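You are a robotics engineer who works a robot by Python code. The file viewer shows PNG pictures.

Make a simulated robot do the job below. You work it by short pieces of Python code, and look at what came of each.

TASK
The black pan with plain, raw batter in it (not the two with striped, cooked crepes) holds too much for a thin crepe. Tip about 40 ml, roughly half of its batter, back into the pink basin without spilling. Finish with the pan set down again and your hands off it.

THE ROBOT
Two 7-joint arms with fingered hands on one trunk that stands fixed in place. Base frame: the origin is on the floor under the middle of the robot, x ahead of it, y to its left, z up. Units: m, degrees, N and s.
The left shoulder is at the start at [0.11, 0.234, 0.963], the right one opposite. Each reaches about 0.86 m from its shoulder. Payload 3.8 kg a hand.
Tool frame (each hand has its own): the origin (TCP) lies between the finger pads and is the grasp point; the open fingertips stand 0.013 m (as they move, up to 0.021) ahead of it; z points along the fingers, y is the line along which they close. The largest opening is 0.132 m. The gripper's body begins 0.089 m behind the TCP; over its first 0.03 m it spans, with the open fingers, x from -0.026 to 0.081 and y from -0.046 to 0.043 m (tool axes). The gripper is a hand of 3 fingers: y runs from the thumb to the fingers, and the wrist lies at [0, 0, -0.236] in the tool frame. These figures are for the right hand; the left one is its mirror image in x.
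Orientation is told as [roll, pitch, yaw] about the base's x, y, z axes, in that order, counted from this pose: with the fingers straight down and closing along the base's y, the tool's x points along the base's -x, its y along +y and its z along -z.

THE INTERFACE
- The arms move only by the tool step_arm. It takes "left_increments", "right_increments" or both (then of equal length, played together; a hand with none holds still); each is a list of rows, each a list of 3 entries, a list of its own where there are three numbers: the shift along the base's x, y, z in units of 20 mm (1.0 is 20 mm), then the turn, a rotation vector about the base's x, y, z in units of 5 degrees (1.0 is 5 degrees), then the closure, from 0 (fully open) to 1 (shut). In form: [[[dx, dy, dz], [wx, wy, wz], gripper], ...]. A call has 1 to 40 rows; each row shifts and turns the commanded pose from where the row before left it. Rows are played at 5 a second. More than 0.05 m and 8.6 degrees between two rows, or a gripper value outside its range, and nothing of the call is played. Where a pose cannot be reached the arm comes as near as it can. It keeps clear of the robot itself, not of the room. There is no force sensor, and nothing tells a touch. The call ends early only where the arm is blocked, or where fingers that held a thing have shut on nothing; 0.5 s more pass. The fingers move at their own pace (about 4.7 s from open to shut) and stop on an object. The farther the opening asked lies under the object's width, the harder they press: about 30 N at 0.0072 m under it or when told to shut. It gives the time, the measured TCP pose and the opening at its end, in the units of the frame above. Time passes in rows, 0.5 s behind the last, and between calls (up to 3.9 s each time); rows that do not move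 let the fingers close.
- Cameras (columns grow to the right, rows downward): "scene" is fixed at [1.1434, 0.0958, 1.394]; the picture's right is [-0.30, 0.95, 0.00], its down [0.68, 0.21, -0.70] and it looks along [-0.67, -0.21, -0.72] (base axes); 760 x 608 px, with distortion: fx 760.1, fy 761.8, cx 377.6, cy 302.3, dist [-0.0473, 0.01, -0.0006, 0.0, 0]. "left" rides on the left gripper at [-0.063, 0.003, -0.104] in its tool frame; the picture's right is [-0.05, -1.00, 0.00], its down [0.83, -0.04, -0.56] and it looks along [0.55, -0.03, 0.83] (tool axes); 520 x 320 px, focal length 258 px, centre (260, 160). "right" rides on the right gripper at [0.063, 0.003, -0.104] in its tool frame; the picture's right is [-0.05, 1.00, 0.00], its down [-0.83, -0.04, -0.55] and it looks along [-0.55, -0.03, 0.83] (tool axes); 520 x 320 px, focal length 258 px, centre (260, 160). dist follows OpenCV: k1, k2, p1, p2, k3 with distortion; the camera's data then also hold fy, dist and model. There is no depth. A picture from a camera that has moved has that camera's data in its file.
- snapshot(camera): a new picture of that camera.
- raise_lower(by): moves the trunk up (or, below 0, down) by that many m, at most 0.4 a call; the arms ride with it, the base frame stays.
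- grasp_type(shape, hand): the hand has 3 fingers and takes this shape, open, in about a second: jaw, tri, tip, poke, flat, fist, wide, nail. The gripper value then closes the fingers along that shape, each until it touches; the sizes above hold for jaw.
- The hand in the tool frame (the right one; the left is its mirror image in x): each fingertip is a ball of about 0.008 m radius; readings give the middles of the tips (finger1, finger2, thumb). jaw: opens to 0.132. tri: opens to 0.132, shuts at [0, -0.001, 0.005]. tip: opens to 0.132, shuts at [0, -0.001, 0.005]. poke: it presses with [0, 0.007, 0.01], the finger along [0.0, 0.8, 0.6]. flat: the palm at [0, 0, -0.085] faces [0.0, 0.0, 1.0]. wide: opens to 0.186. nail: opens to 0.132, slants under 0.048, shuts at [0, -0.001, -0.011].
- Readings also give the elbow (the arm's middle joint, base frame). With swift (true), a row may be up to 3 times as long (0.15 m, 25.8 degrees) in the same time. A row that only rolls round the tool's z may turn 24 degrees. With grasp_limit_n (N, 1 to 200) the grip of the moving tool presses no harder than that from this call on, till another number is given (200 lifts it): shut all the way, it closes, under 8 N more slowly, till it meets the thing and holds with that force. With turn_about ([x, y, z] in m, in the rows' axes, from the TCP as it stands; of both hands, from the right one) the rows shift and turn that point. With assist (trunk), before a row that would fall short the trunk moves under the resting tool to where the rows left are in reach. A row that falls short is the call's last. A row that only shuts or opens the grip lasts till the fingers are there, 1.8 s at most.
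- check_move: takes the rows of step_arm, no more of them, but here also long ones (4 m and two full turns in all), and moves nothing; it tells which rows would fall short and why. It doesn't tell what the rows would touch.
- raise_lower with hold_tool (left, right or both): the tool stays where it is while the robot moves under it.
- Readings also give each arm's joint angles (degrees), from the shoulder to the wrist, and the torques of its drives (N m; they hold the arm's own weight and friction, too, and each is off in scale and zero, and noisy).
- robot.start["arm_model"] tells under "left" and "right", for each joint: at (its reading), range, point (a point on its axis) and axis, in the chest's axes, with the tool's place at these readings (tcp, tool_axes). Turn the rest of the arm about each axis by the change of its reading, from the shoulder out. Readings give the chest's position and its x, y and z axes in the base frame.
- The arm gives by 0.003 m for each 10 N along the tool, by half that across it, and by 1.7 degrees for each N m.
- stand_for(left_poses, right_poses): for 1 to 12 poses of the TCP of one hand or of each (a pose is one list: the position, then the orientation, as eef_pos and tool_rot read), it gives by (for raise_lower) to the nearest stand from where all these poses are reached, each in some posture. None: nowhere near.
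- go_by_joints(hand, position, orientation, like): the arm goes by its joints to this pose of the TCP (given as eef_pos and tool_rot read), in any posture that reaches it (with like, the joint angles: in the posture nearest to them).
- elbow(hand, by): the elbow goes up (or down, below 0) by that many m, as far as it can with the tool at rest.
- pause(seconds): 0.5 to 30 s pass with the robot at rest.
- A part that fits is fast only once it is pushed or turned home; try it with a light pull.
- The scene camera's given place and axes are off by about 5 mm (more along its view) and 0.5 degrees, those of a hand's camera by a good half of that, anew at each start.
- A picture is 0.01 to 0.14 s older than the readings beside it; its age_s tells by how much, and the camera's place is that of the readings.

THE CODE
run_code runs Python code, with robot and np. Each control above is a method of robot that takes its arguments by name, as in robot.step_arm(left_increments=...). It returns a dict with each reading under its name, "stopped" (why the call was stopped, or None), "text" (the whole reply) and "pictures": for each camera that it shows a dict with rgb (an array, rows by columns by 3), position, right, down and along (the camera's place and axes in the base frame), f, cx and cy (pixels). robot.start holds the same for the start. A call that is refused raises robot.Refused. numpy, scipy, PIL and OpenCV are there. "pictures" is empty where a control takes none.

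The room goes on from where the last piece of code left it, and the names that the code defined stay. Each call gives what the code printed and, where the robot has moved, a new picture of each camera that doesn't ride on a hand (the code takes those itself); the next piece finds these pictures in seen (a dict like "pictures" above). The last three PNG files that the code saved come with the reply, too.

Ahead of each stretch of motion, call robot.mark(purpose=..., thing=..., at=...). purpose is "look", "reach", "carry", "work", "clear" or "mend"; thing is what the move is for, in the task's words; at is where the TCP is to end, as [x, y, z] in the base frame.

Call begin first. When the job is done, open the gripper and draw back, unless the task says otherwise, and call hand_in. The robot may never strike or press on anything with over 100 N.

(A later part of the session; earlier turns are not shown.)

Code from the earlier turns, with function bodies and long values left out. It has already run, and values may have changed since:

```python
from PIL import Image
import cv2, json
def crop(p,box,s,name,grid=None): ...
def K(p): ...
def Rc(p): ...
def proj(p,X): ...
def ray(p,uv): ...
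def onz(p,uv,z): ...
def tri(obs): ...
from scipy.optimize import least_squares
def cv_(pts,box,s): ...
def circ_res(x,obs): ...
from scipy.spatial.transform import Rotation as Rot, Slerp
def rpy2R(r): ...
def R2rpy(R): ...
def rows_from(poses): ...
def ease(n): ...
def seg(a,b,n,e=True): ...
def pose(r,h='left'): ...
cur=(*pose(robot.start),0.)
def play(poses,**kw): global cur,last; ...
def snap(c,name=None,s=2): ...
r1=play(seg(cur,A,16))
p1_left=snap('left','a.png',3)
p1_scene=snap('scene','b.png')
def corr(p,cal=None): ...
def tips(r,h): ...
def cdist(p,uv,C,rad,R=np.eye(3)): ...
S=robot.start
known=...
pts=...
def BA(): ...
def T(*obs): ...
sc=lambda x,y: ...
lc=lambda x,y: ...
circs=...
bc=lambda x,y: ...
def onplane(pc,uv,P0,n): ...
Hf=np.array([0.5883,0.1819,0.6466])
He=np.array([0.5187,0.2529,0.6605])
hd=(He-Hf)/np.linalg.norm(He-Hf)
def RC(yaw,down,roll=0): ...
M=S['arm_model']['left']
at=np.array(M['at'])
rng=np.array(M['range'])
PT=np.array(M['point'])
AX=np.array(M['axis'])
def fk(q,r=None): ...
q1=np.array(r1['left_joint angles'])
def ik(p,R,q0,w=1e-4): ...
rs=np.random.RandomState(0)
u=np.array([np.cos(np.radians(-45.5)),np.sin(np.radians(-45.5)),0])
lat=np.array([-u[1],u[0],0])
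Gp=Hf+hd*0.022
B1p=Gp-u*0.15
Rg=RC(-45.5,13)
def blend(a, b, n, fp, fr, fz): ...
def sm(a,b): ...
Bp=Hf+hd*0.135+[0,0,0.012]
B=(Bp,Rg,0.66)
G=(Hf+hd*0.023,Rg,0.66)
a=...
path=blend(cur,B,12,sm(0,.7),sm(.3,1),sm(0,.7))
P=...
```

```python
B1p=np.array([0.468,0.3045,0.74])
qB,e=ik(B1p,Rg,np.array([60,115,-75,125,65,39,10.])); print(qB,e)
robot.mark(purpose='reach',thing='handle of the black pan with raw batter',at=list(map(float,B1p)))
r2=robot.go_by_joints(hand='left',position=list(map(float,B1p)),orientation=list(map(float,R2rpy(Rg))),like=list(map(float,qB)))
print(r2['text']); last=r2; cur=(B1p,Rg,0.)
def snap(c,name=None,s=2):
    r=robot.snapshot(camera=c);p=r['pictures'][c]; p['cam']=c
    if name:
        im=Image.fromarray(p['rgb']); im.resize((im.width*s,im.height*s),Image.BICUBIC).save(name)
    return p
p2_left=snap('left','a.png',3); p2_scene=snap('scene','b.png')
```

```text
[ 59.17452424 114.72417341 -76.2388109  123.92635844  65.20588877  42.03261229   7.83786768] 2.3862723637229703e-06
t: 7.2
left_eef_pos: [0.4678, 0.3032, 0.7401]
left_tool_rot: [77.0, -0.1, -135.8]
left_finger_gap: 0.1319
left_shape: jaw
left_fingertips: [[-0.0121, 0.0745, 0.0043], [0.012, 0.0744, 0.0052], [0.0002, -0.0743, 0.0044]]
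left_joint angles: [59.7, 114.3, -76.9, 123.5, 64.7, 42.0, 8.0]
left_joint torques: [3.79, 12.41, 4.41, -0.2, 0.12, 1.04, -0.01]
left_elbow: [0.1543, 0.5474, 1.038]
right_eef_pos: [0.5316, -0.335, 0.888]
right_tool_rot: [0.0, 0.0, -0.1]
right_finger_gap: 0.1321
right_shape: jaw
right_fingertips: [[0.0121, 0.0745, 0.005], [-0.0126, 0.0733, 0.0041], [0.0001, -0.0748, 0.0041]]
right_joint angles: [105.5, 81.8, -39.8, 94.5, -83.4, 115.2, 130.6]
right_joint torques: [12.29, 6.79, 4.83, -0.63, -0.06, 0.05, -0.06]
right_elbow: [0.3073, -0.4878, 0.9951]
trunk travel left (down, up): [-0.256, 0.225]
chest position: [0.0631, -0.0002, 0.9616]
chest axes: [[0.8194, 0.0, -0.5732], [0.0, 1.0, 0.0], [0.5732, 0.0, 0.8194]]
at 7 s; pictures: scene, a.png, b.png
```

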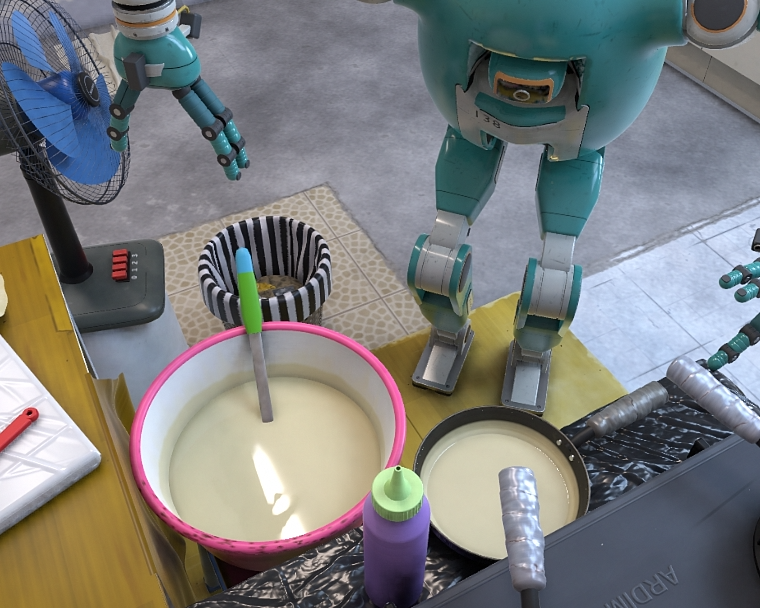

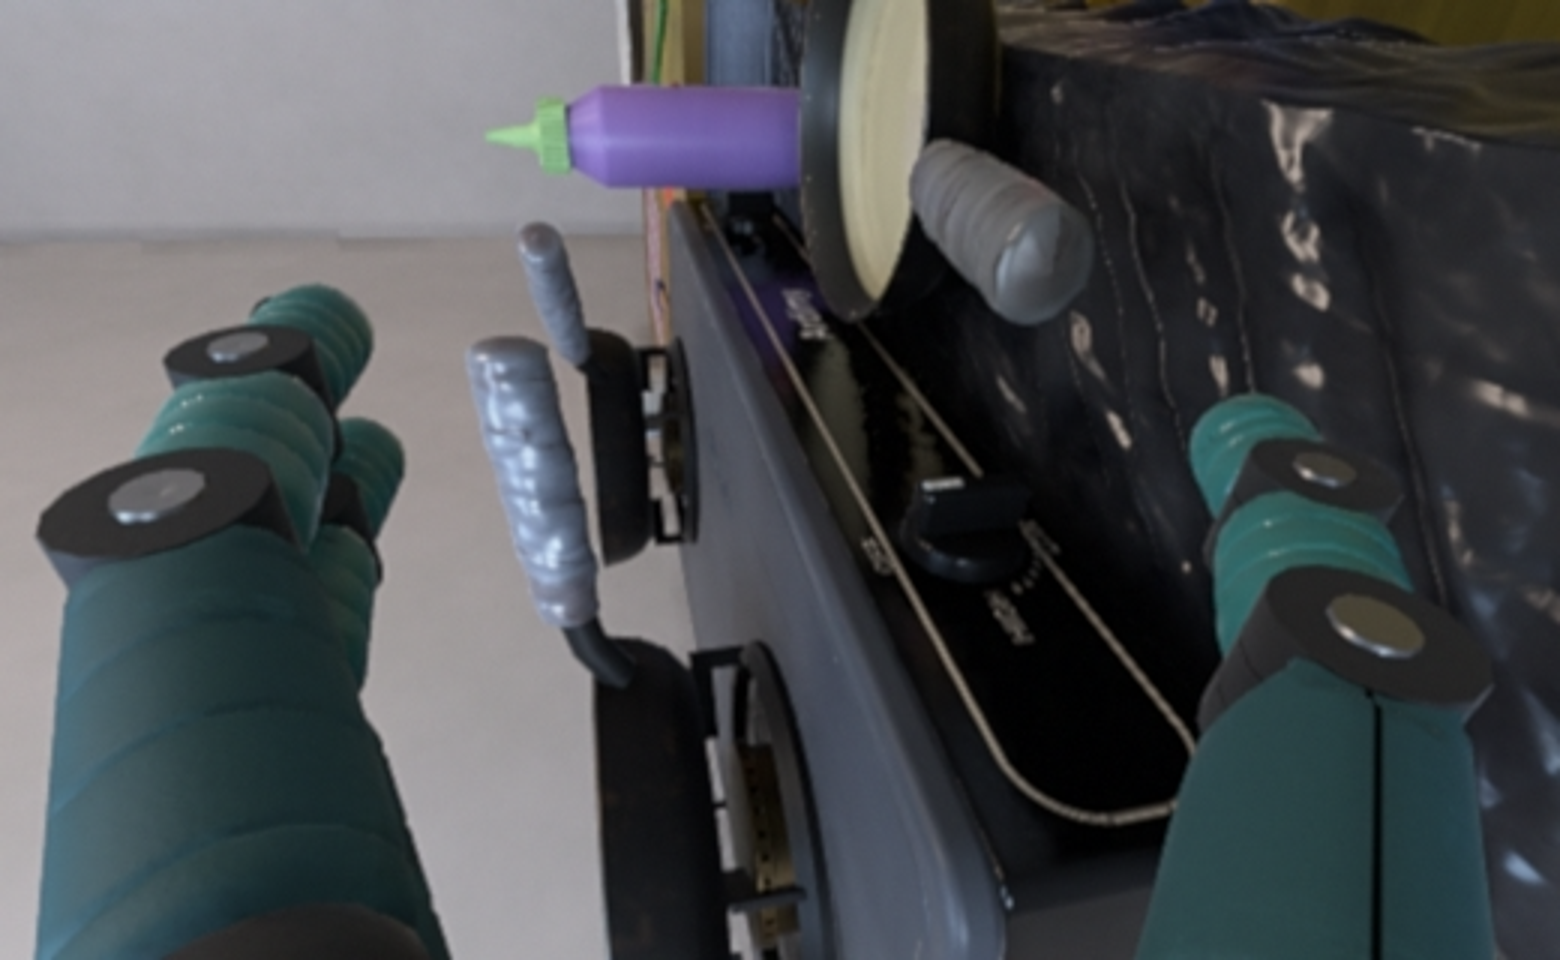

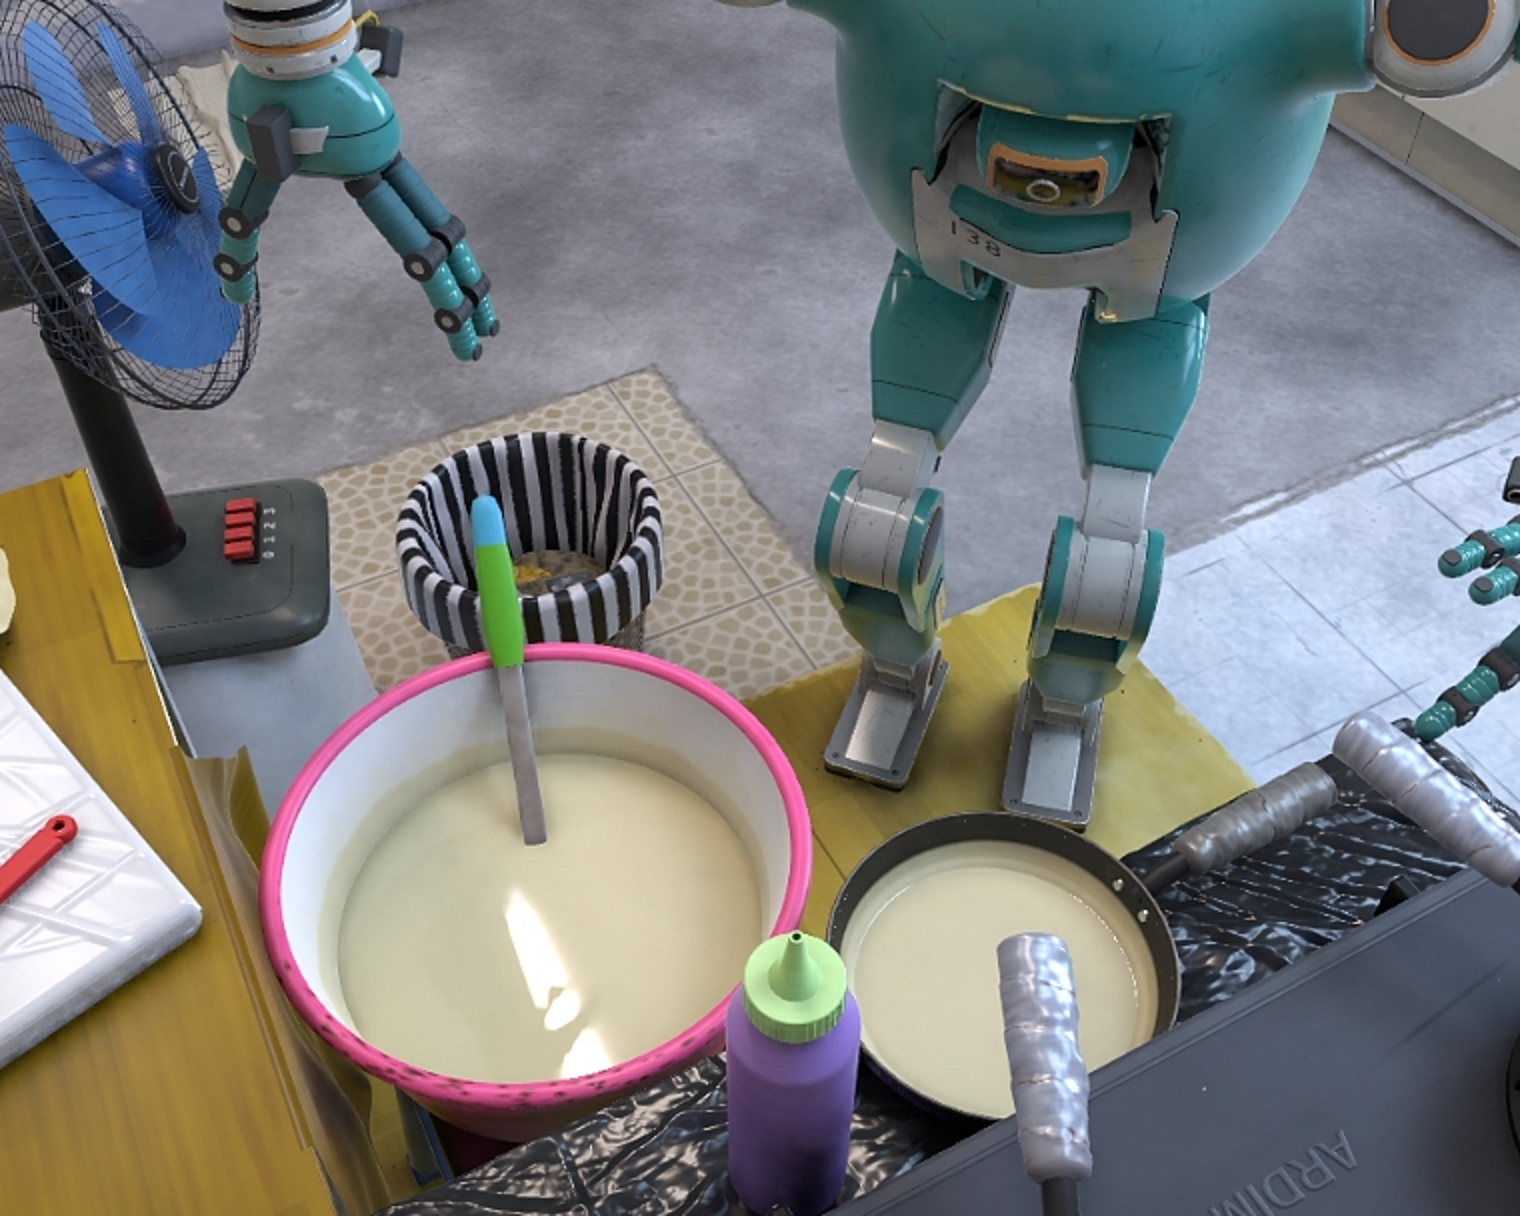

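```python
print('end',proj(corr(p2_left),[He,Hf])*3)
print('ledge edge',[onz(corr(p2_left),[(1050/3,60/3),(1500/3,145/3)],z).round(3) for z in (0.595,0.60,0.605)])
Bp=Hf+hd*0.128+[0,0,0.005]; B=(Bp,Rg,0.66)
robot.mark(purpose='reach',thing='handle of the black pan with raw batter',at=list(map(float,Bp)))
path=seg(cur,B,16); path=[(p,R,min(0.66,0.66*i/13)) for i,(p,R,g) in enumerate(path)]
r3=play(path)
p3_left=snap('left','a.png',3); p3_scene=snap('scene'); crop(p3_scene,(580,290,760,450),8,'b.png',10)
```

```text
end [[1033.9359071   283.52427   ]
 [ 935.37726276  188.03985662]]
ledge edge [array([[0.58 , 0.134, 0.595],
       [0.457, 0.256, 0.595]]), array([[0.573, 0.14 , 0.6  ],
       [0.454, 0.258, 0.6  ]]), array([[0.567, 0.145, 0.605],
       [0.451, 0.261, 0.605]])]
None t 11.3 [0.5006, 0.2725, 0.669] [77.1, -0.1, -135.8] gap 0.0427 cmd [0.4996 0.2724 0.6693] [  77.     0.  -135.5]
 q [59.4, 98.3, -75.6, 114.9, 68.2, 36.8, -0.1] tau [5.59, 13.34, 4.61, 0.76, 0.04, 0.87, 0.01] elbow [0.1901, 0.5504, 0.9566] tips [[-0.0118, 0.0298, 0.0053], [0.012, 0.0299, 0.006], [-0.0006, -0.0314, 0.0034]] chest [0.0631, -0.0002, 0.9616]
at 11 s; pictures: scene, a.png, b.png
```

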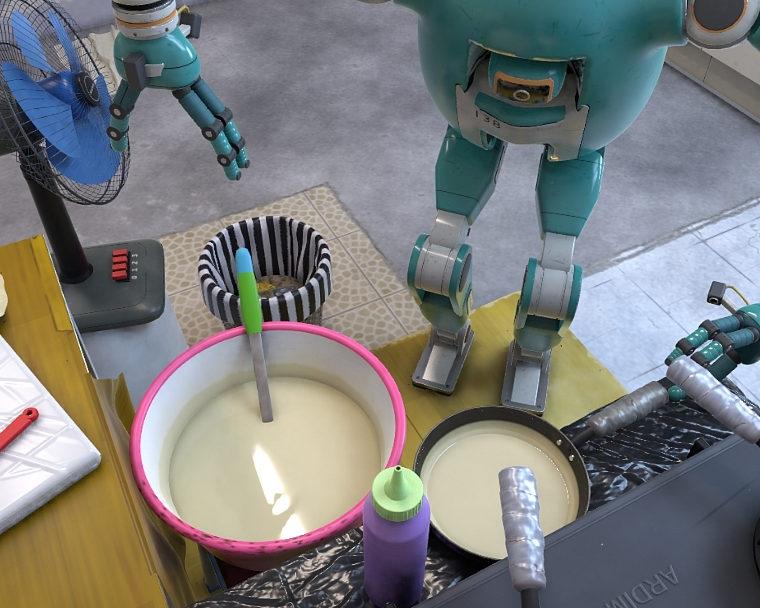

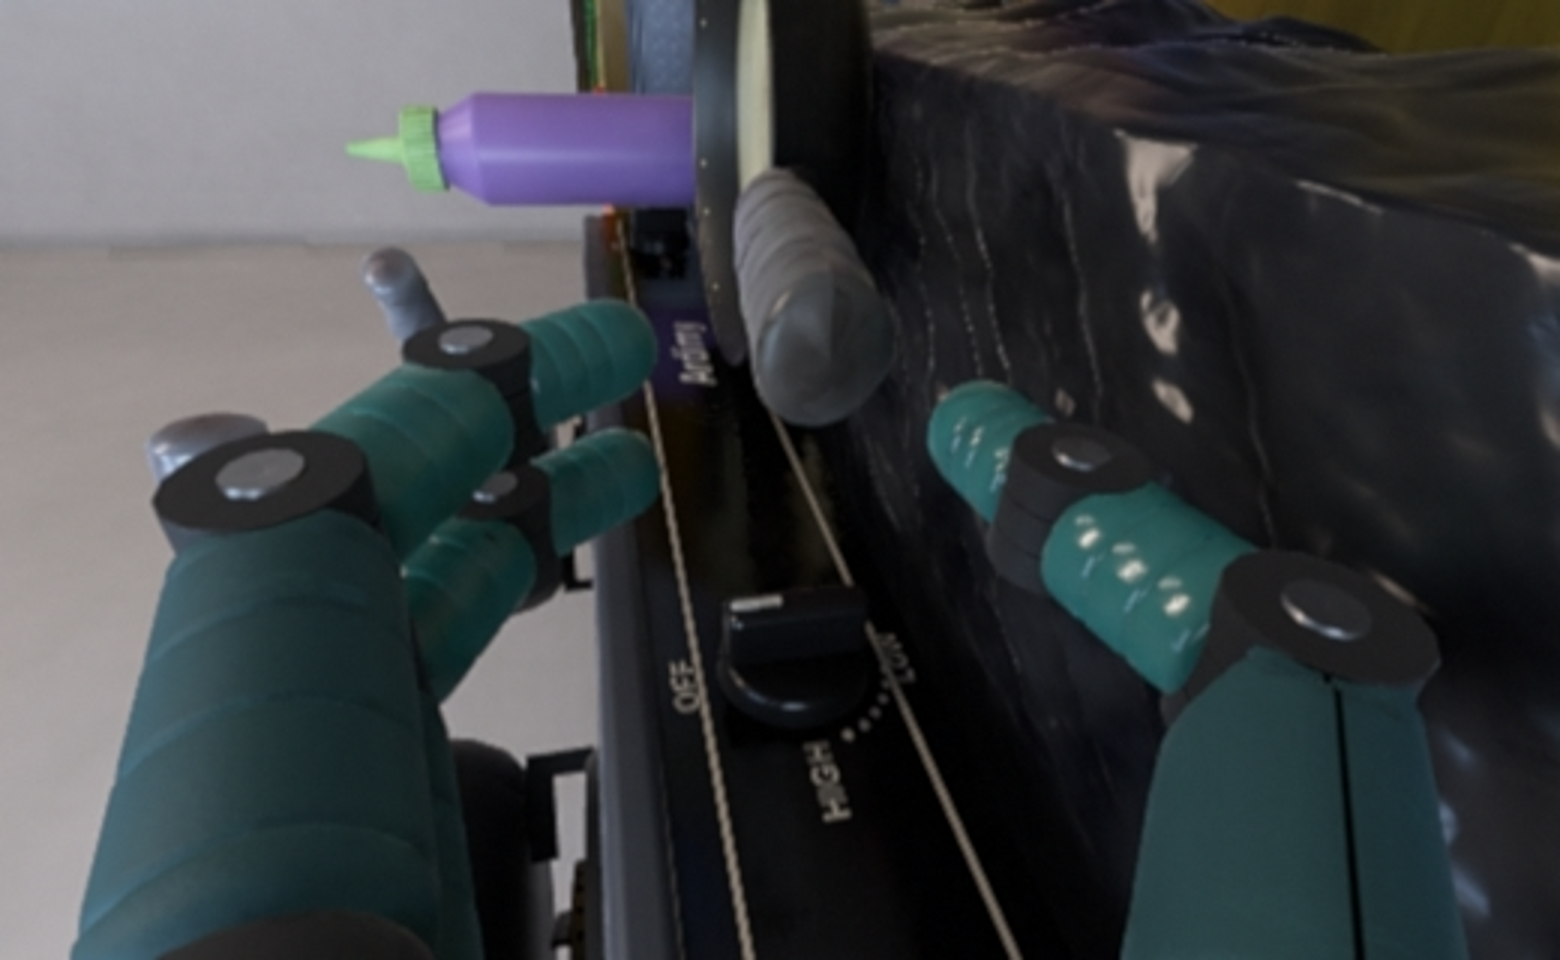

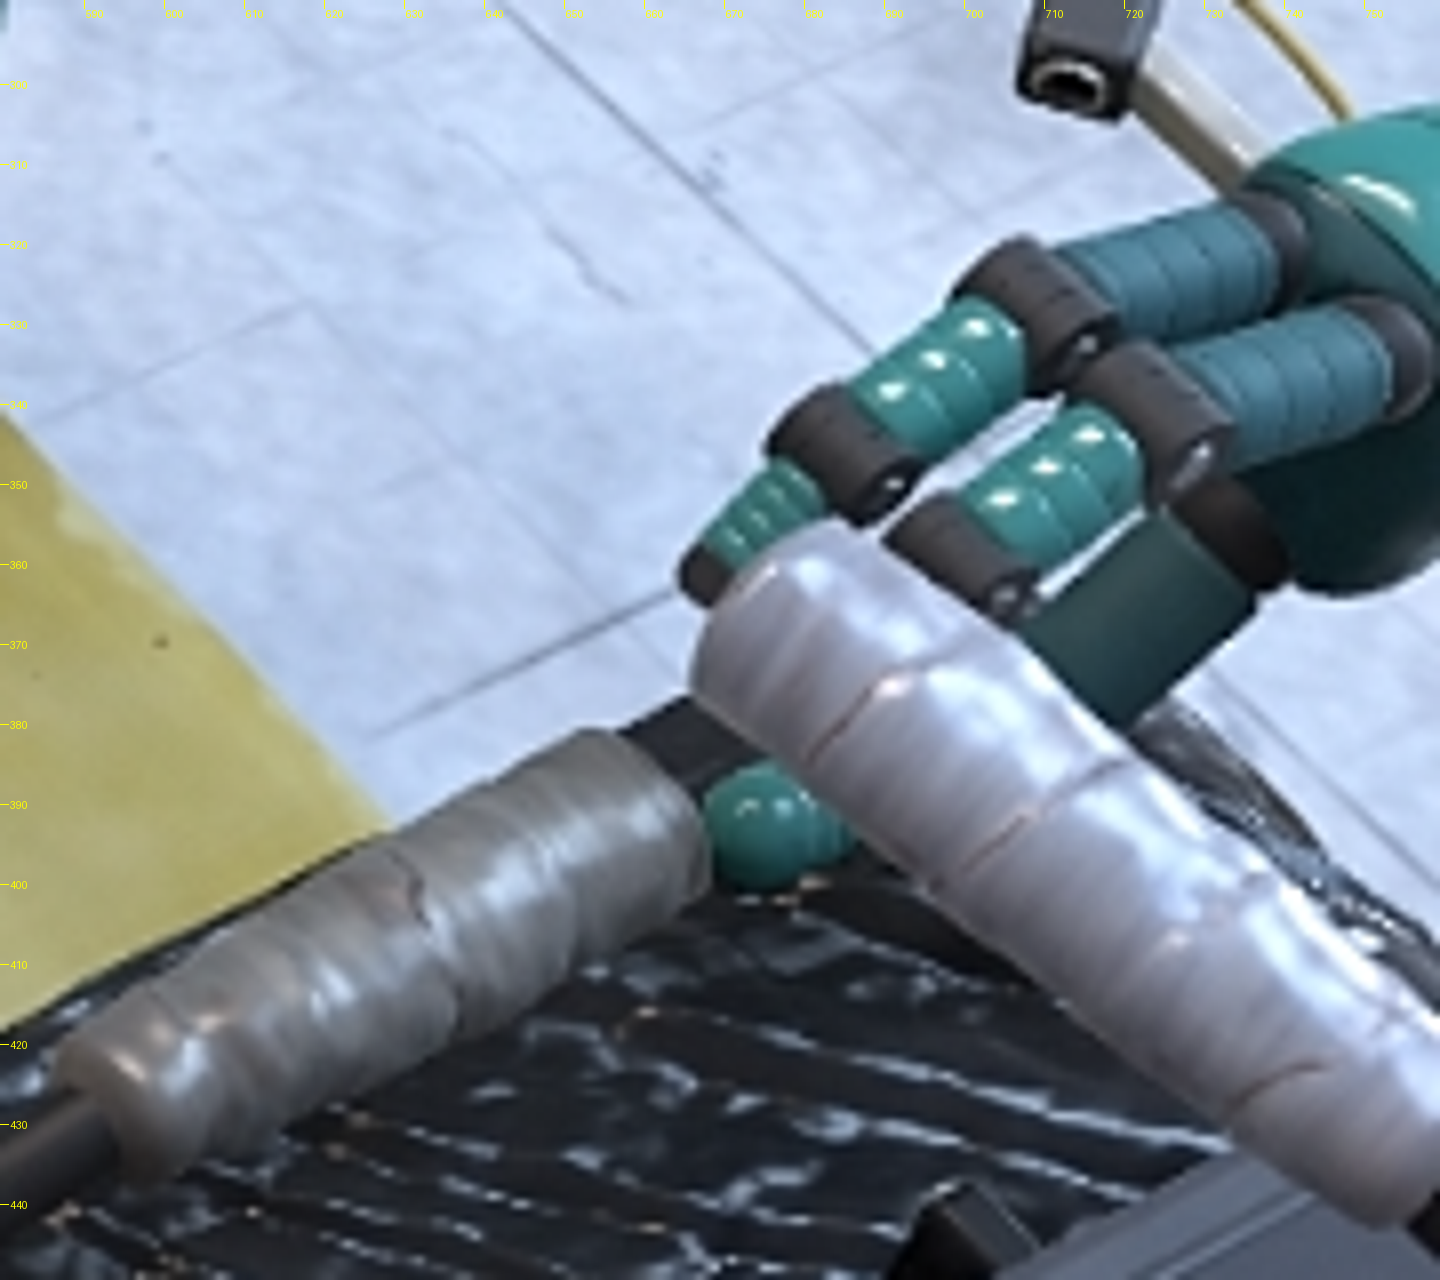

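```python
known+= [(p2_scene,tips(r2,'left'),np.array([(726.5,281),(742.5,294.5),(715,363)])),
         (p3_scene,tips(r3,'left')[[2]],cv_([(762,828)],(580,290),8)),
         (p3_left,tips(r3,'left'),np.array([(604,351),(614,472),(977,430)])/3-0.33)]
f3=lambda *a: np.array(a,float)/3-0.33
pts+= [[(p0_scene,(397.7,467.7)),(p2_left,tuple(f3(486,136))),(p3_left,tuple(f3(346,149)))],
       [(p1_left,tuple(lc(575,1243))),(p2_left,tuple(f3(1043,263))),(p3_left,tuple(f3(826,349)))],
       [(p1_left,(175.3,134.3)),(p2_left,tuple(f3(942,484))),(p3_left,tuple(f3(757,603)))]]
circs[1]+=[(p2_left,f3((808,10),(801,120),(806,220),(825,295),(850,320),(905,240),(925,100),(926,20))),(p3_left,f3((694,20),(694,130),(699,250),(712,335),(735,364),(770,20),(773,140)))]
circs[2]+=[(p2_left,f3((850,10),(840,100),(841,190),(855,270))),(p3_left,f3((741,20),(738,100),(741,180)))]
f=BA()
p,R=pose(r3); L=corr(p3_left)
for n,a,x in [('th mid',(1326,607),-0.0103),('th dist',(1082,453),-0.0095),('f mid',(260,473),-0.021),('f dist',(465,338),-0.0205)]:
    X=onplane(L,f3(*a),p+R[:,0]*x,R[:,0])[0]; print(n,((X-p)@R).round(4))
p,R=pose(r2); L=corr(p2_left)
for n,a,x in [('open th mid',(1376,624),-0.0103),('th dist',(1325,467),-0.0095),('f mid',(157,495),-0.021),('f dist',(238,346),-0.0205)]:
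    X=onplane(L,f3(*a),p+R[:,0]*x,R[:,0])[0]; print(n,((X-p)@R).round(4))
for z in (0.59,0.595,0.60,0.605):
    print(z,[((onz(corr(pc),uv,z)-Hf)@lat).round(4) for pc,uv in [(p1_left,[(276,90),(275,200)]),(p2_left,f3((1050,60),(1290,101),(1500,145))),(p3_left,f3((900,60),(1150,137),(1340,195),(1540,255))),(p0_scene,[(561,428),(620,396)])]])
crop(p3_left,(210,0,350,160),8,'a.png',10)
g=lambda p,k: dict(p,rgb=(255*(p['rgb']/255.)**k).astype(np.uint8))
crop(g(p3_left,0.5),(210,0,350,160),8,'a.png',10); crop(g(p2_left,0.5),(250,0,400,130),8,'b.png',10)
```

```text
scene [ 0.56 -0.01 -0.1 ] [-1.8  4.8  9.4]
left [0.28 0.18 0.08] [-2.   1.3 -2.8]
right [-0.09  0.16 -0.2 ] [ 1.2  0.6 -1.1]
[[ 0.658  -0.2016  0.5934  0.165 ]
 [ 0.6755  0.091   0.6392  0.0981]
 [ 0.673   0.0916  0.6175  0.0905]
 [ 0.6754  0.0908  0.6047  0.0806]]
[[ 0.6035 -0.2369  0.5089]
 [ 0.5473  0.2187  0.6637]
 [ 0.7947 -0.4124  0.7091]
 [ 0.5293 -0.2776  0.5994]
 [ 0.8109  0.007   0.8284]
 [ 0.5154  0.2502  0.6562]
 [ 0.582   0.2935  0.6637]]
[0.73, 0.59, 0.38, 0.66, 0.54, 1.34, 2.71, 1.27, 0.85, 0.68, 1.87, 0.75, 0.76, 0.83, 0.63, 0.68, 0.47, 0.67, 1.01, 0.79, 0.31, 0.87, 0.69, 0.69, 0.31, 0.9, 0.24, 0.46, 0.25, 0.17, 0.19, 0.0, 0.0, 0.23, 0.22, 0.38, 0.27, 0.83, 1.03, 0.58, 0.42, 0.1, 0.25, 0.14]
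th mid [-0.0103 -0.0576 -0.0442]
th dist [-0.0095 -0.0411 -0.0126]
f mid [-0.021   0.0542 -0.0426]
f dist [-0.0205  0.0459 -0.0076]
open th mid [-0.0103 -0.0594 -0.0488]
th dist [-0.0095 -0.0732 -0.017 ]
f mid [-0.021   0.0586 -0.0495]
f dist [-0.0205  0.07   -0.0174]
0.59 [array([-0.0447, -0.0495]), array([-0.0383, -0.0412, -0.0412]), array([-0.0389, -0.0399, -0.0403, -0.0406]), array([-0.0463, -0.0512])]
0.595 [array([-0.0443, -0.0491]), array([-0.039 , -0.0419, -0.0419]), array([-0.0401, -0.041 , -0.0414, -0.0417]), array([-0.044 , -0.0488])]
0.6 [array([-0.044 , -0.0486]), array([-0.0398, -0.0425, -0.0425]), array([-0.0413, -0.0422, -0.0425, -0.0429]), array([-0.0416, -0.0464])]
0.605 [array([-0.0436, -0.0482]), array([-0.0405, -0.0432, -0.0431]), array([-0.0425, -0.0433, -0.0437, -0.044 ]), array([-0.0392, -0.044 ])]
at 11 s; pictures: a.png, b.png
```

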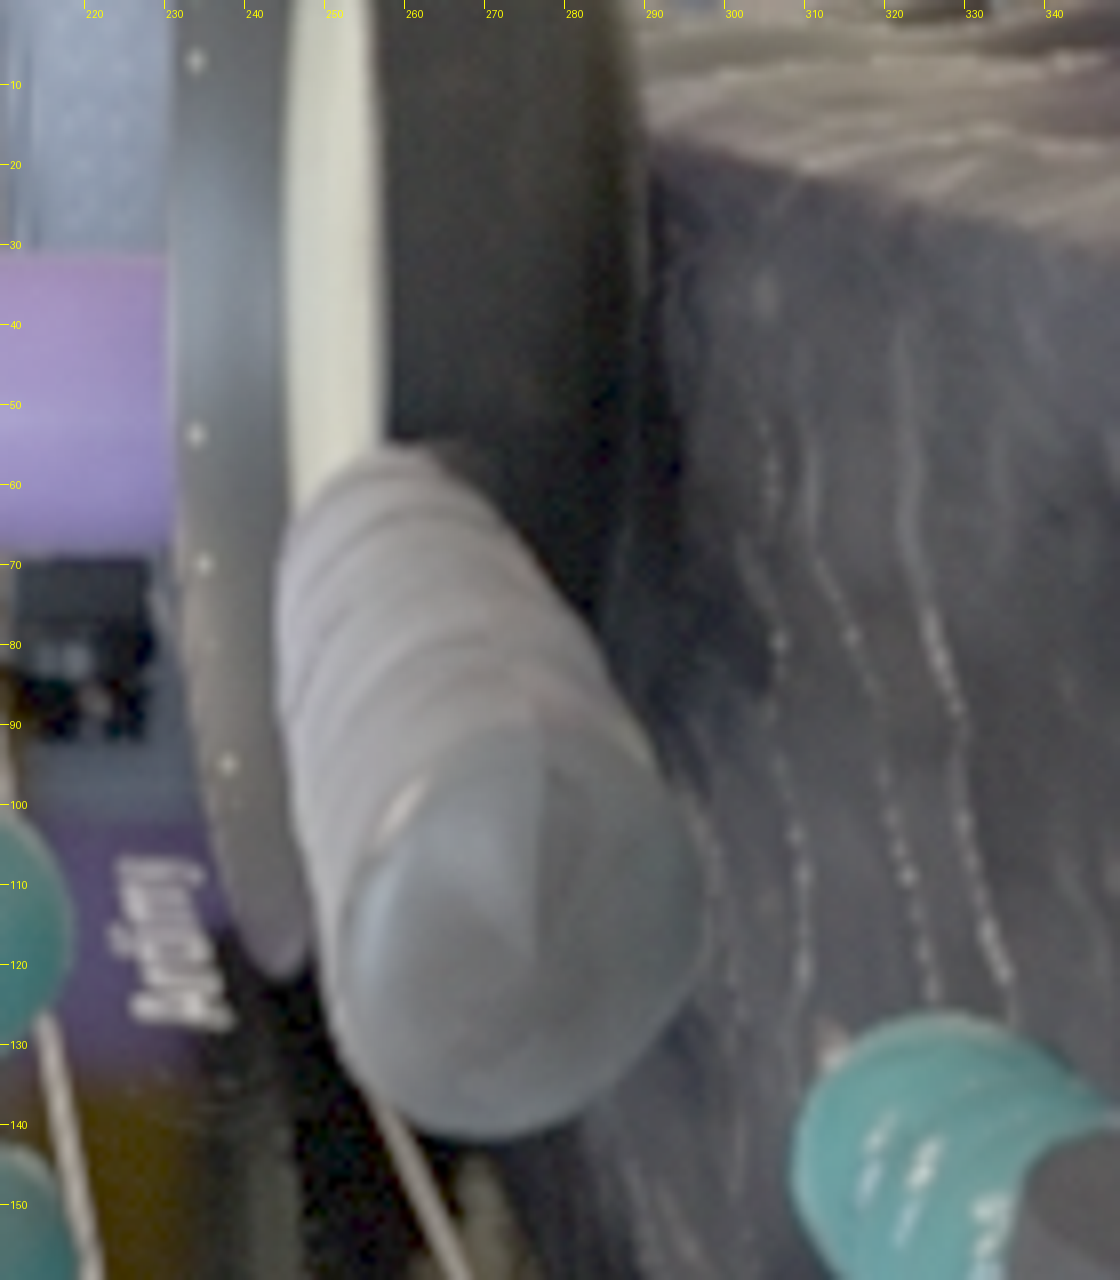

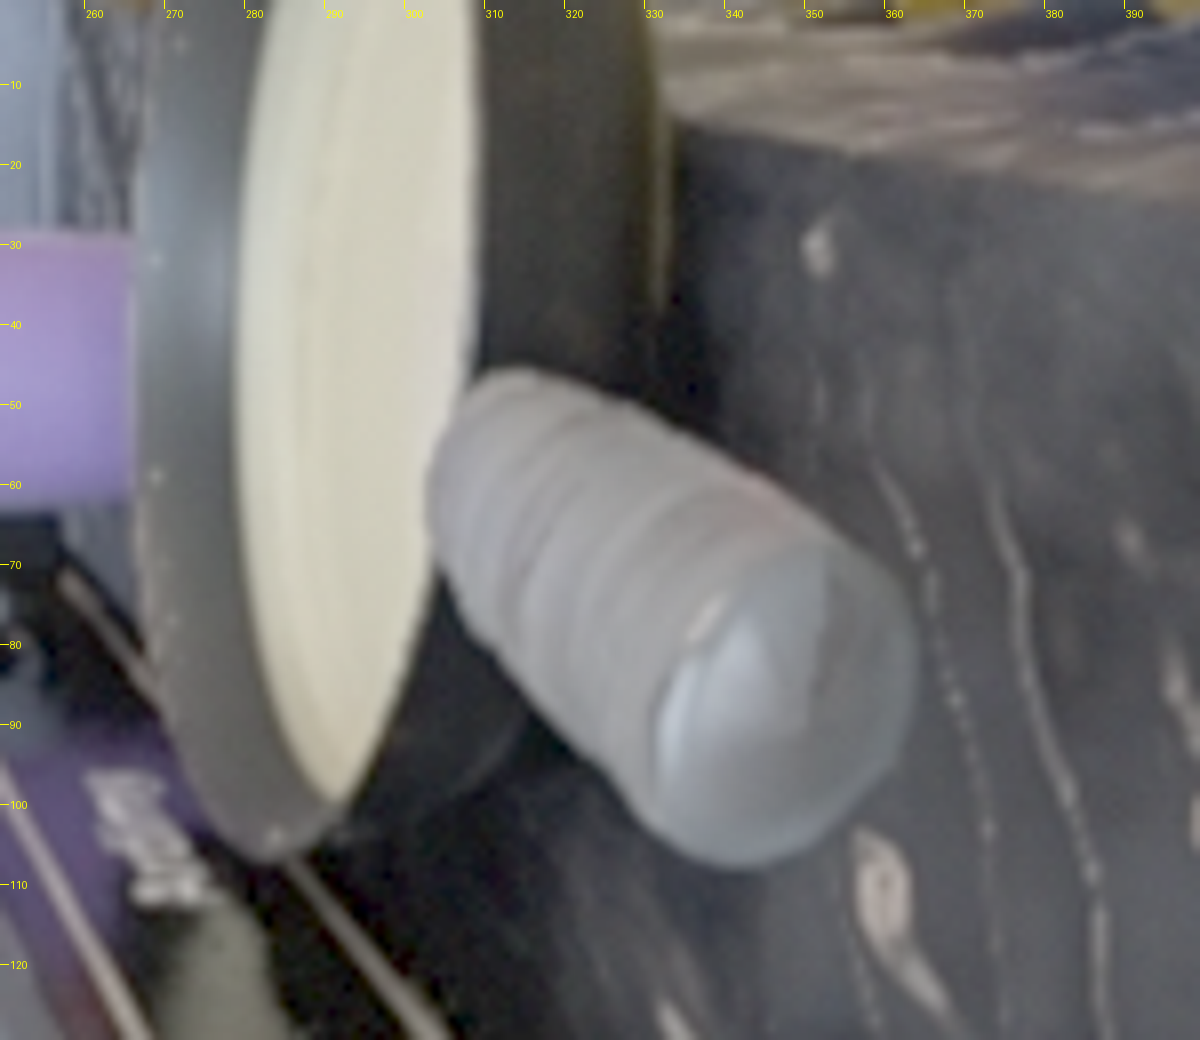

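```python
a3=lambda x,y: cv_([(x,y)],(210,0),8)[0]; a2=lambda x,y: cv_([(x,y)],(250,0),8)[0]
print(T((p2_left,a2(818,243)),(p3_left,a3(766,292))))
print(T((p2_left,f3(1264,103)),(p3_left,f3(1116,132))))
print(T((p2_left,f3(1302,238)),(p3_left,f3(1160,318))))
print(T((p2_left,f3(1312,291)),(p3_left,f3(1175,402))))
print(T((p2_left,f3(1415,131)),(p3_left,f3(1298,185))))
PC=f.x[22:25].copy()
for pc,uv in [(p3_left,(290,28)),(p2_left,(333.3,25))]:
    for z in (0.594,0.597,0.60,0.603): print(z,np.linalg.norm(onz(corr(pc),uv,z)[0,:2]-PC[:2]).round(4),end='; ')
    print()
# handle as elliptic tube: fit to outlines
sil=[(p3_left,np.array([a3(*q) for q in [(395,448),(335,478),(290,540),(276,630),(283,730),(300,860),(325,990),(380,1100),(480,1140),(590,1110),(680,1010),(708,900),(660,770),(600,650),(520,535),(450,470)]])),
     (p2_left,np.array([a2(*q) for q in [(520,368),(465,395),(427,480),(440,570),(490,650),(550,715),(610,772),(660,842),(740,868),(830,835),(900,750),(918,650),(880,565),(800,500),(720,450),(630,405)]])),
     (p1_left,np.array([lc(*q) for q in [(620,676),(555,700),(535,760),(518,840),(497,950),(480,1070),(466,1195),(500,1258),(590,1281),(670,1258),(690,1190),(703,1080),(706,950),(712,830),(703,725)]])),
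     (p1_scene,np.array([sc(*q) for q in [(296,745),(335,695),(420,645),(520,575),(630,515),(730,462),(825,408),(890,435),(945,520),(935,585),(830,645),(720,715),(600,772),(480,822),(400,865)]]))]
def hmesh(x):
    s0,s1,l0,l1,z0,z1,z2,a0,a1,a2_,b0,b1,b2=x
    t=np.linspace(0,1,9); qd=lambda p,q,r: p*(1-t)*(1-2*t)+4*q*t*(1-t)+r*t*(2*t-1)
    s=s0+(s1-s0)*t; l=l0+(l1-l0)*t; z=qd(z0,z1,z2); A_=qd(a0,a1,a2_); B_=qd(b0,b1,b2); th=np.linspace(0,2*np.pi,48,endpoint=False)
    return np.array([[np.r_[PC[:2],0]-u*s[i]+lat*(l[i]+A_[i]*np.cos(k))+np.array([0,0,z[i]+B_[i]*np.sin(k)]) for k in th] for i in range(9)])
def hres(x):
    m=hmesh(x);o=[]
    for pc,uv in sil:
        q=proj(corr(pc),m.reshape(-1,3)).reshape(9,48,2)
        hs=[cv2.convexHull(q[i:i+2].reshape(-1,2).astype(np.float32)) for i in range(8)]
        o+=[max(cv2.pointPolygonTest(h,(float(a),float(b)),True) for h in hs) for a,b in uv]
    return np.r_[o,(x-hx0)/0.01]
hx0=np.array([0.13,0.224,0,0,0.645,0.653,0.656,0.013,0.016,0.016,0.011,0.013,0.013])
fh=least_squares(lambda y:hres(y-1),hx0+1,diff_step=2e-4); hx=fh.x-1; print(hx.round(4),np.std(fh.fun))
```

```text
(array([0.5677, 0.1582, 0.6026]), [array([-0. ,  0.1]), array([-0. , -0.1])])
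(array([0.4925, 0.22  , 0.6028]), [array([-0. , -0.5]), array([0. , 0.6])])
(array([0.4939, 0.2558, 0.601 ]), [array([-0.4, -0.6]), array([0.4, 0.8])])
(array([0.4927, 0.2708, 0.6031]), [array([0.4, 0.3]), array([-0.5, -0.5])])
(array([0.4667, 0.2466, 0.5966]), [array([-0.,  0.]), array([-0., -0.])])
0.594 0.0625; 0.597 0.0708; 0.6 0.0792; 0.603 0.0877; 
0.594 0.0692; 0.597 0.0747; 0.6 0.0803; 0.603 0.086; 
[ 0.1292  0.2255 -0.0012 -0.0011  0.6447  0.6502  0.6562  0.0131  0.0161  0.0157  0.0119  0.0149  0.014 ] 0.507324474608988
at 11 s; pictures: none, as the robot has not moved
```

```python
def HP(s,z,l=-0.0011): return np.r_[PC[:2],z]-u*s+lat*l
def sl_(p): d=p-PC; return -d@u,d@lat,p[2]
print(sl_(cur[0]),sl_(np.array(r3['left_eef_pos'])))
Rg=RC(-45.5,22); G=(HP(0.162,0.652),Rg,0.66)
def clear(p,R):
    J=np.array([[0,-0.030,-0.095],[0,-0.0565,-0.044],[0,-0.0405,-0.0126],[0,-0.031,0.004]])@R.T+p; rr=[0.011,0.011,0.0095,0.008]
    m=hmesh(hx); m=np.concatenate([m[:-1]*(1-t)+m[1:]*t for t in np.linspace(0,1,5)]).reshape(-1,3); o=[]
    for i in range(3):
        t=np.linspace(0,1,20); Q=J[i]+(J[i+1]-J[i])*t[:,None]; r_=rr[i]+(rr[i+1]-rr[i])*t
        o.append((np.linalg.norm(Q[:,None]-m[None],axis=2).min(1)-r_).min())
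    return np.round(1000*np.array(o),1), round(1000*((J[:,2]-rr).min()-0.602),1)
path=seg(cur,G,12)
for p,R,g_ in path: print(np.round(sl_(p),3),clear(p,R))
U=(G[0]+[0,0,0.05]-lat*0.02,RC(-45.5,-9),1); V=(np.array([0.52,0.09,0.71]),RC(-55,-9),1); W=(np.array([0.55,0.04,0.72]),RC(-62,5),1);P=(np.array([0.57,-0.03,0.82]),RC(-62,70),1)
full=path+seg(G,U,3,False)[1:]+seg(U,V,3,False)[1:]+seg(V,W,2,False)[1:]+seg(W,P,6,False)[1:]+seg(P,W,6,False)[1:]+seg(W,V,2,False)[1:]+seg(V,U,3,False)[1:]+seg(U,G,3,False)[1:]
print(robot.check_move(left_increments=rows_from(full))['text'])
```

```text
(np.float64(0.2527349025610827), np.float64(0.0017043817996766715), np.float64(0.6693226891746803)) (np.float64(0.25205809757924813), np.float64(0.0024987287967937893), np.float64(0.669))
[0.253 0.002 0.669] (array([73.8, 40.1, 22.6]), np.float64(11.2))
[0.251 0.002 0.669] (array([72.2, 38.5, 21. ]), np.float64(11.0))
[0.246 0.001 0.668] (array([67.9, 34.2, 16.6]), np.float64(10.5))
[0.239 0.001 0.667] (array([61.4, 27.8, 10.2]), np.float64(9.8))
[0.229 0.001 0.665] (array([53.4, 20.2,  3.7]), np.float64(9.0))
[0.219 0.001 0.663] (array([44.5, 12.8,  1.9]), np.float64(8.0))
[0.207 0.    0.661] (array([35.5,  8. ,  2.1]), np.float64(7.0))
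[ 0.196 -0.     0.659] (array([27.2,  7.6,  2.4]), np.float64(6.0))
[ 0.186 -0.     0.656] (array([20.4,  7.4,  3.1]), np.float64(5.1))
[ 0.176 -0.001  0.655] (array([14.4,  7.5,  3.7]), np.float64(4.3))
[ 0.169 -0.001  0.653] (array([9.4, 7.6, 4.2]), np.float64(3.7))
[ 0.164 -0.001  0.652] (array([6.1, 7.7, 4.7]), np.float64(3.2))
[ 0.162 -0.001  0.652] (array([4.8, 7.8, 4.9]), np.float64(3.1))
every row is in reach
left fingertips at the last pose, as now bent (base frame): [[0.565, 0.185, 0.678], [0.582, 0.202, 0.678], [0.556, 0.211, 0.622]]
at 11 s; pictures: scene
```

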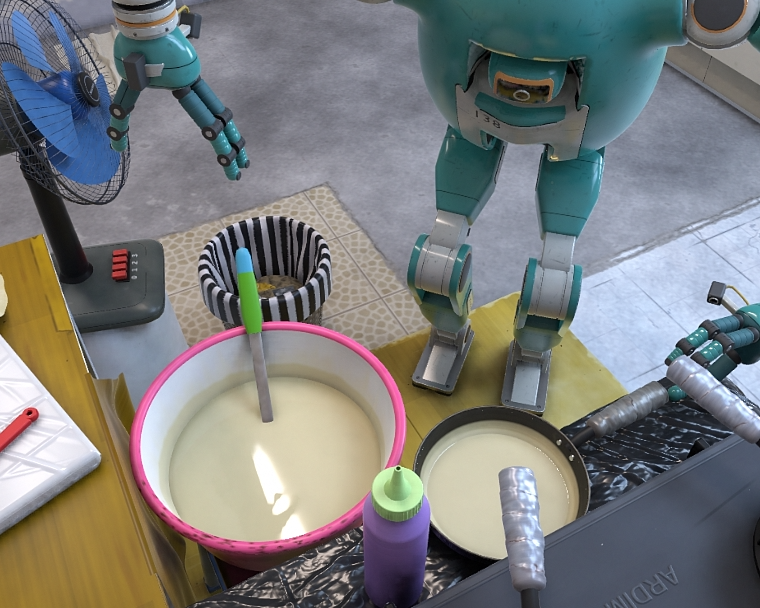

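```python
G=(HP(0.160,0.652,-0.0015),Rg,0.66)
path=seg(cur,G,12)
dz=[0,.0005,.0015,.0025,.003,.003,.0025,.002,.0012,.0006,.0002,0,0]
path=[(p-[0,0,d],R,g_) for (p,R,g_),d in zip(path,dz)]
print([ (min(clear(p,R)[0]),clear(p,R)[1]) for p,R,_ in path])
robot.mark(purpose='reach',thing='handle of the black pan with raw batter',at=list(map(float,G[0])))
r4=play(path)
p4_left=snap('left','a.png',3); p4_scene=snap('scene'); crop(p4_scene,(550,310,730,470),8,'b.png',10)
print(sl_(np.array(r4['left_eef_pos'])))
```

```text
[(np.float64(22.6), np.float64(11.2)), (np.float64(21.0), np.float64(10.5)), (np.float64(16.8), np.float64(9.0)), (np.float64(11.0), np.float64(7.3)), (np.float64(5.7), np.float64(6.0)), (np.float64(4.7), np.float64(5.0)), (np.float64(4.4), np.float64(4.5)), (np.float64(4.3), np.float64(4.0)), (np.float64(4.0), np.float64(3.9)), (np.float64(4.0), np.float64(3.7)), (np.float64(4.3), np.float64(3.5)), (np.float64(4.5), np.float64(3.2)), (np.float64(3.3), np.float64(3.1))]
None t 14.0 [0.5621, 0.2045, 0.6523] [68.1, 0.0, -135.5] gap 0.044 cmd [0.5623 0.204  0.652 ] [  68.     0.  -135.5]
 q [66.2, 87.0, -67.1, 113.3, 93.9, 11.7, -22.4] tau [8.15, 11.17, 6.03, 1.34, 0.03, 0.83, 0.0] elbow [0.2316, 0.5346, 0.9094] tips [[-0.0118, 0.0298, 0.0053], [0.012, 0.0299, 0.006], [-0.0001, -0.0318, 0.0041]] chest [0.0631, -0.0002, 0.9616]
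(np.float64(0.1604511472823229), np.float64(-0.0012981985526139218), np.float64(0.6523))
at 14 s; pictures: scene, a.png, b.png
```

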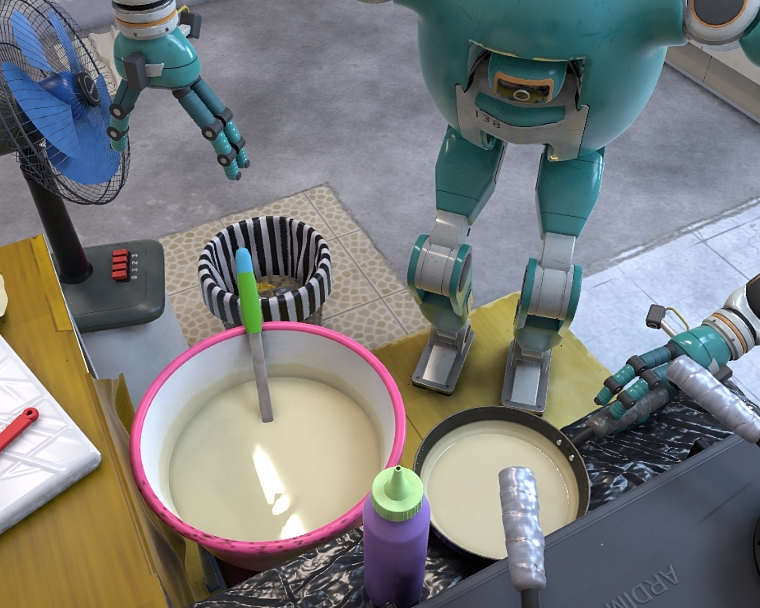

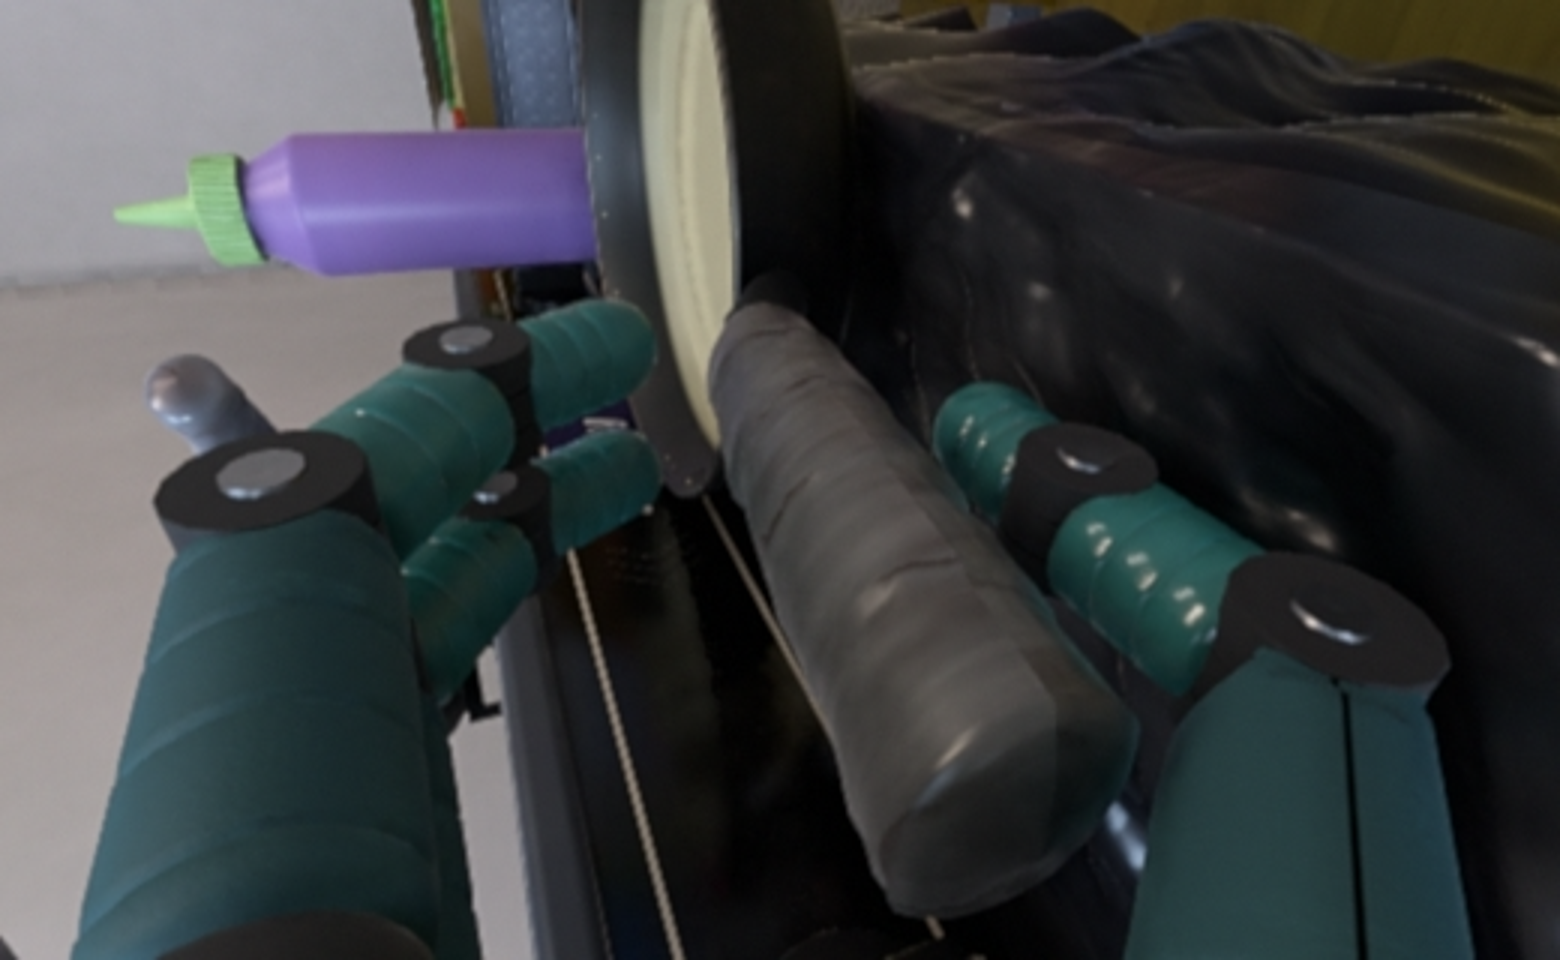

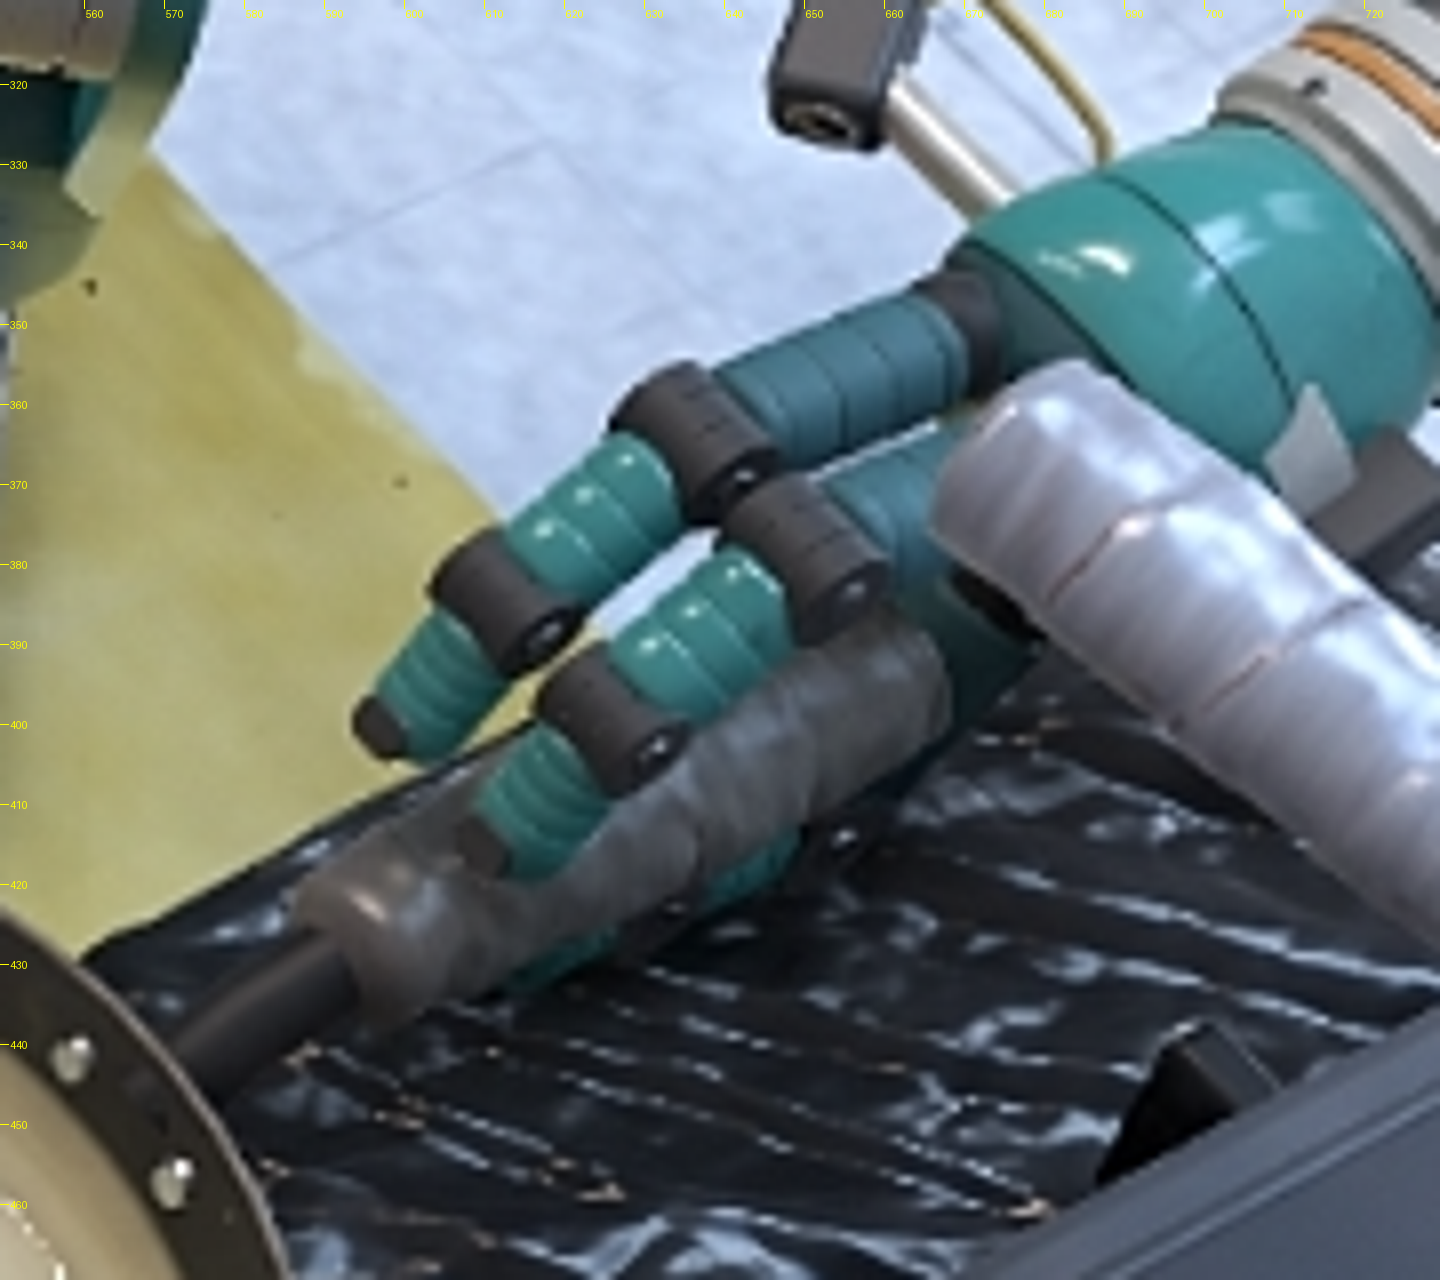

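```python
from PIL import ImageDraw
def overlay(p,box,s,name,sets,gam=1):
    im=Image.fromarray(g(p,gam)['rgb']).crop(box); im=im.resize((im.width*s,im.height*s),Image.BICUBIC); d=ImageDraw.Draw(im)
    for X,col in sets:
        for q in (proj(corr(p),X)+0.5-np.array(box[:2]))*s: d.ellipse([q[0]-1.2,q[1]-1.2,q[0]+1.2,q[1]+1.2],fill=col)
    im.save(name)
m=hmesh(hx).reshape(-1,3)
overlay(p4_left,(170,60,440,320),4,'a.png',[(m,'yellow'),(tips(r4,'left'),'red')])
overlay(p4_scene,(560,350,700,460),8,'b.png',[(m,'yellow'),(tips(r4,'left'),'red')])
```

```text
at 14 s; pictures: a.png, b.png
```

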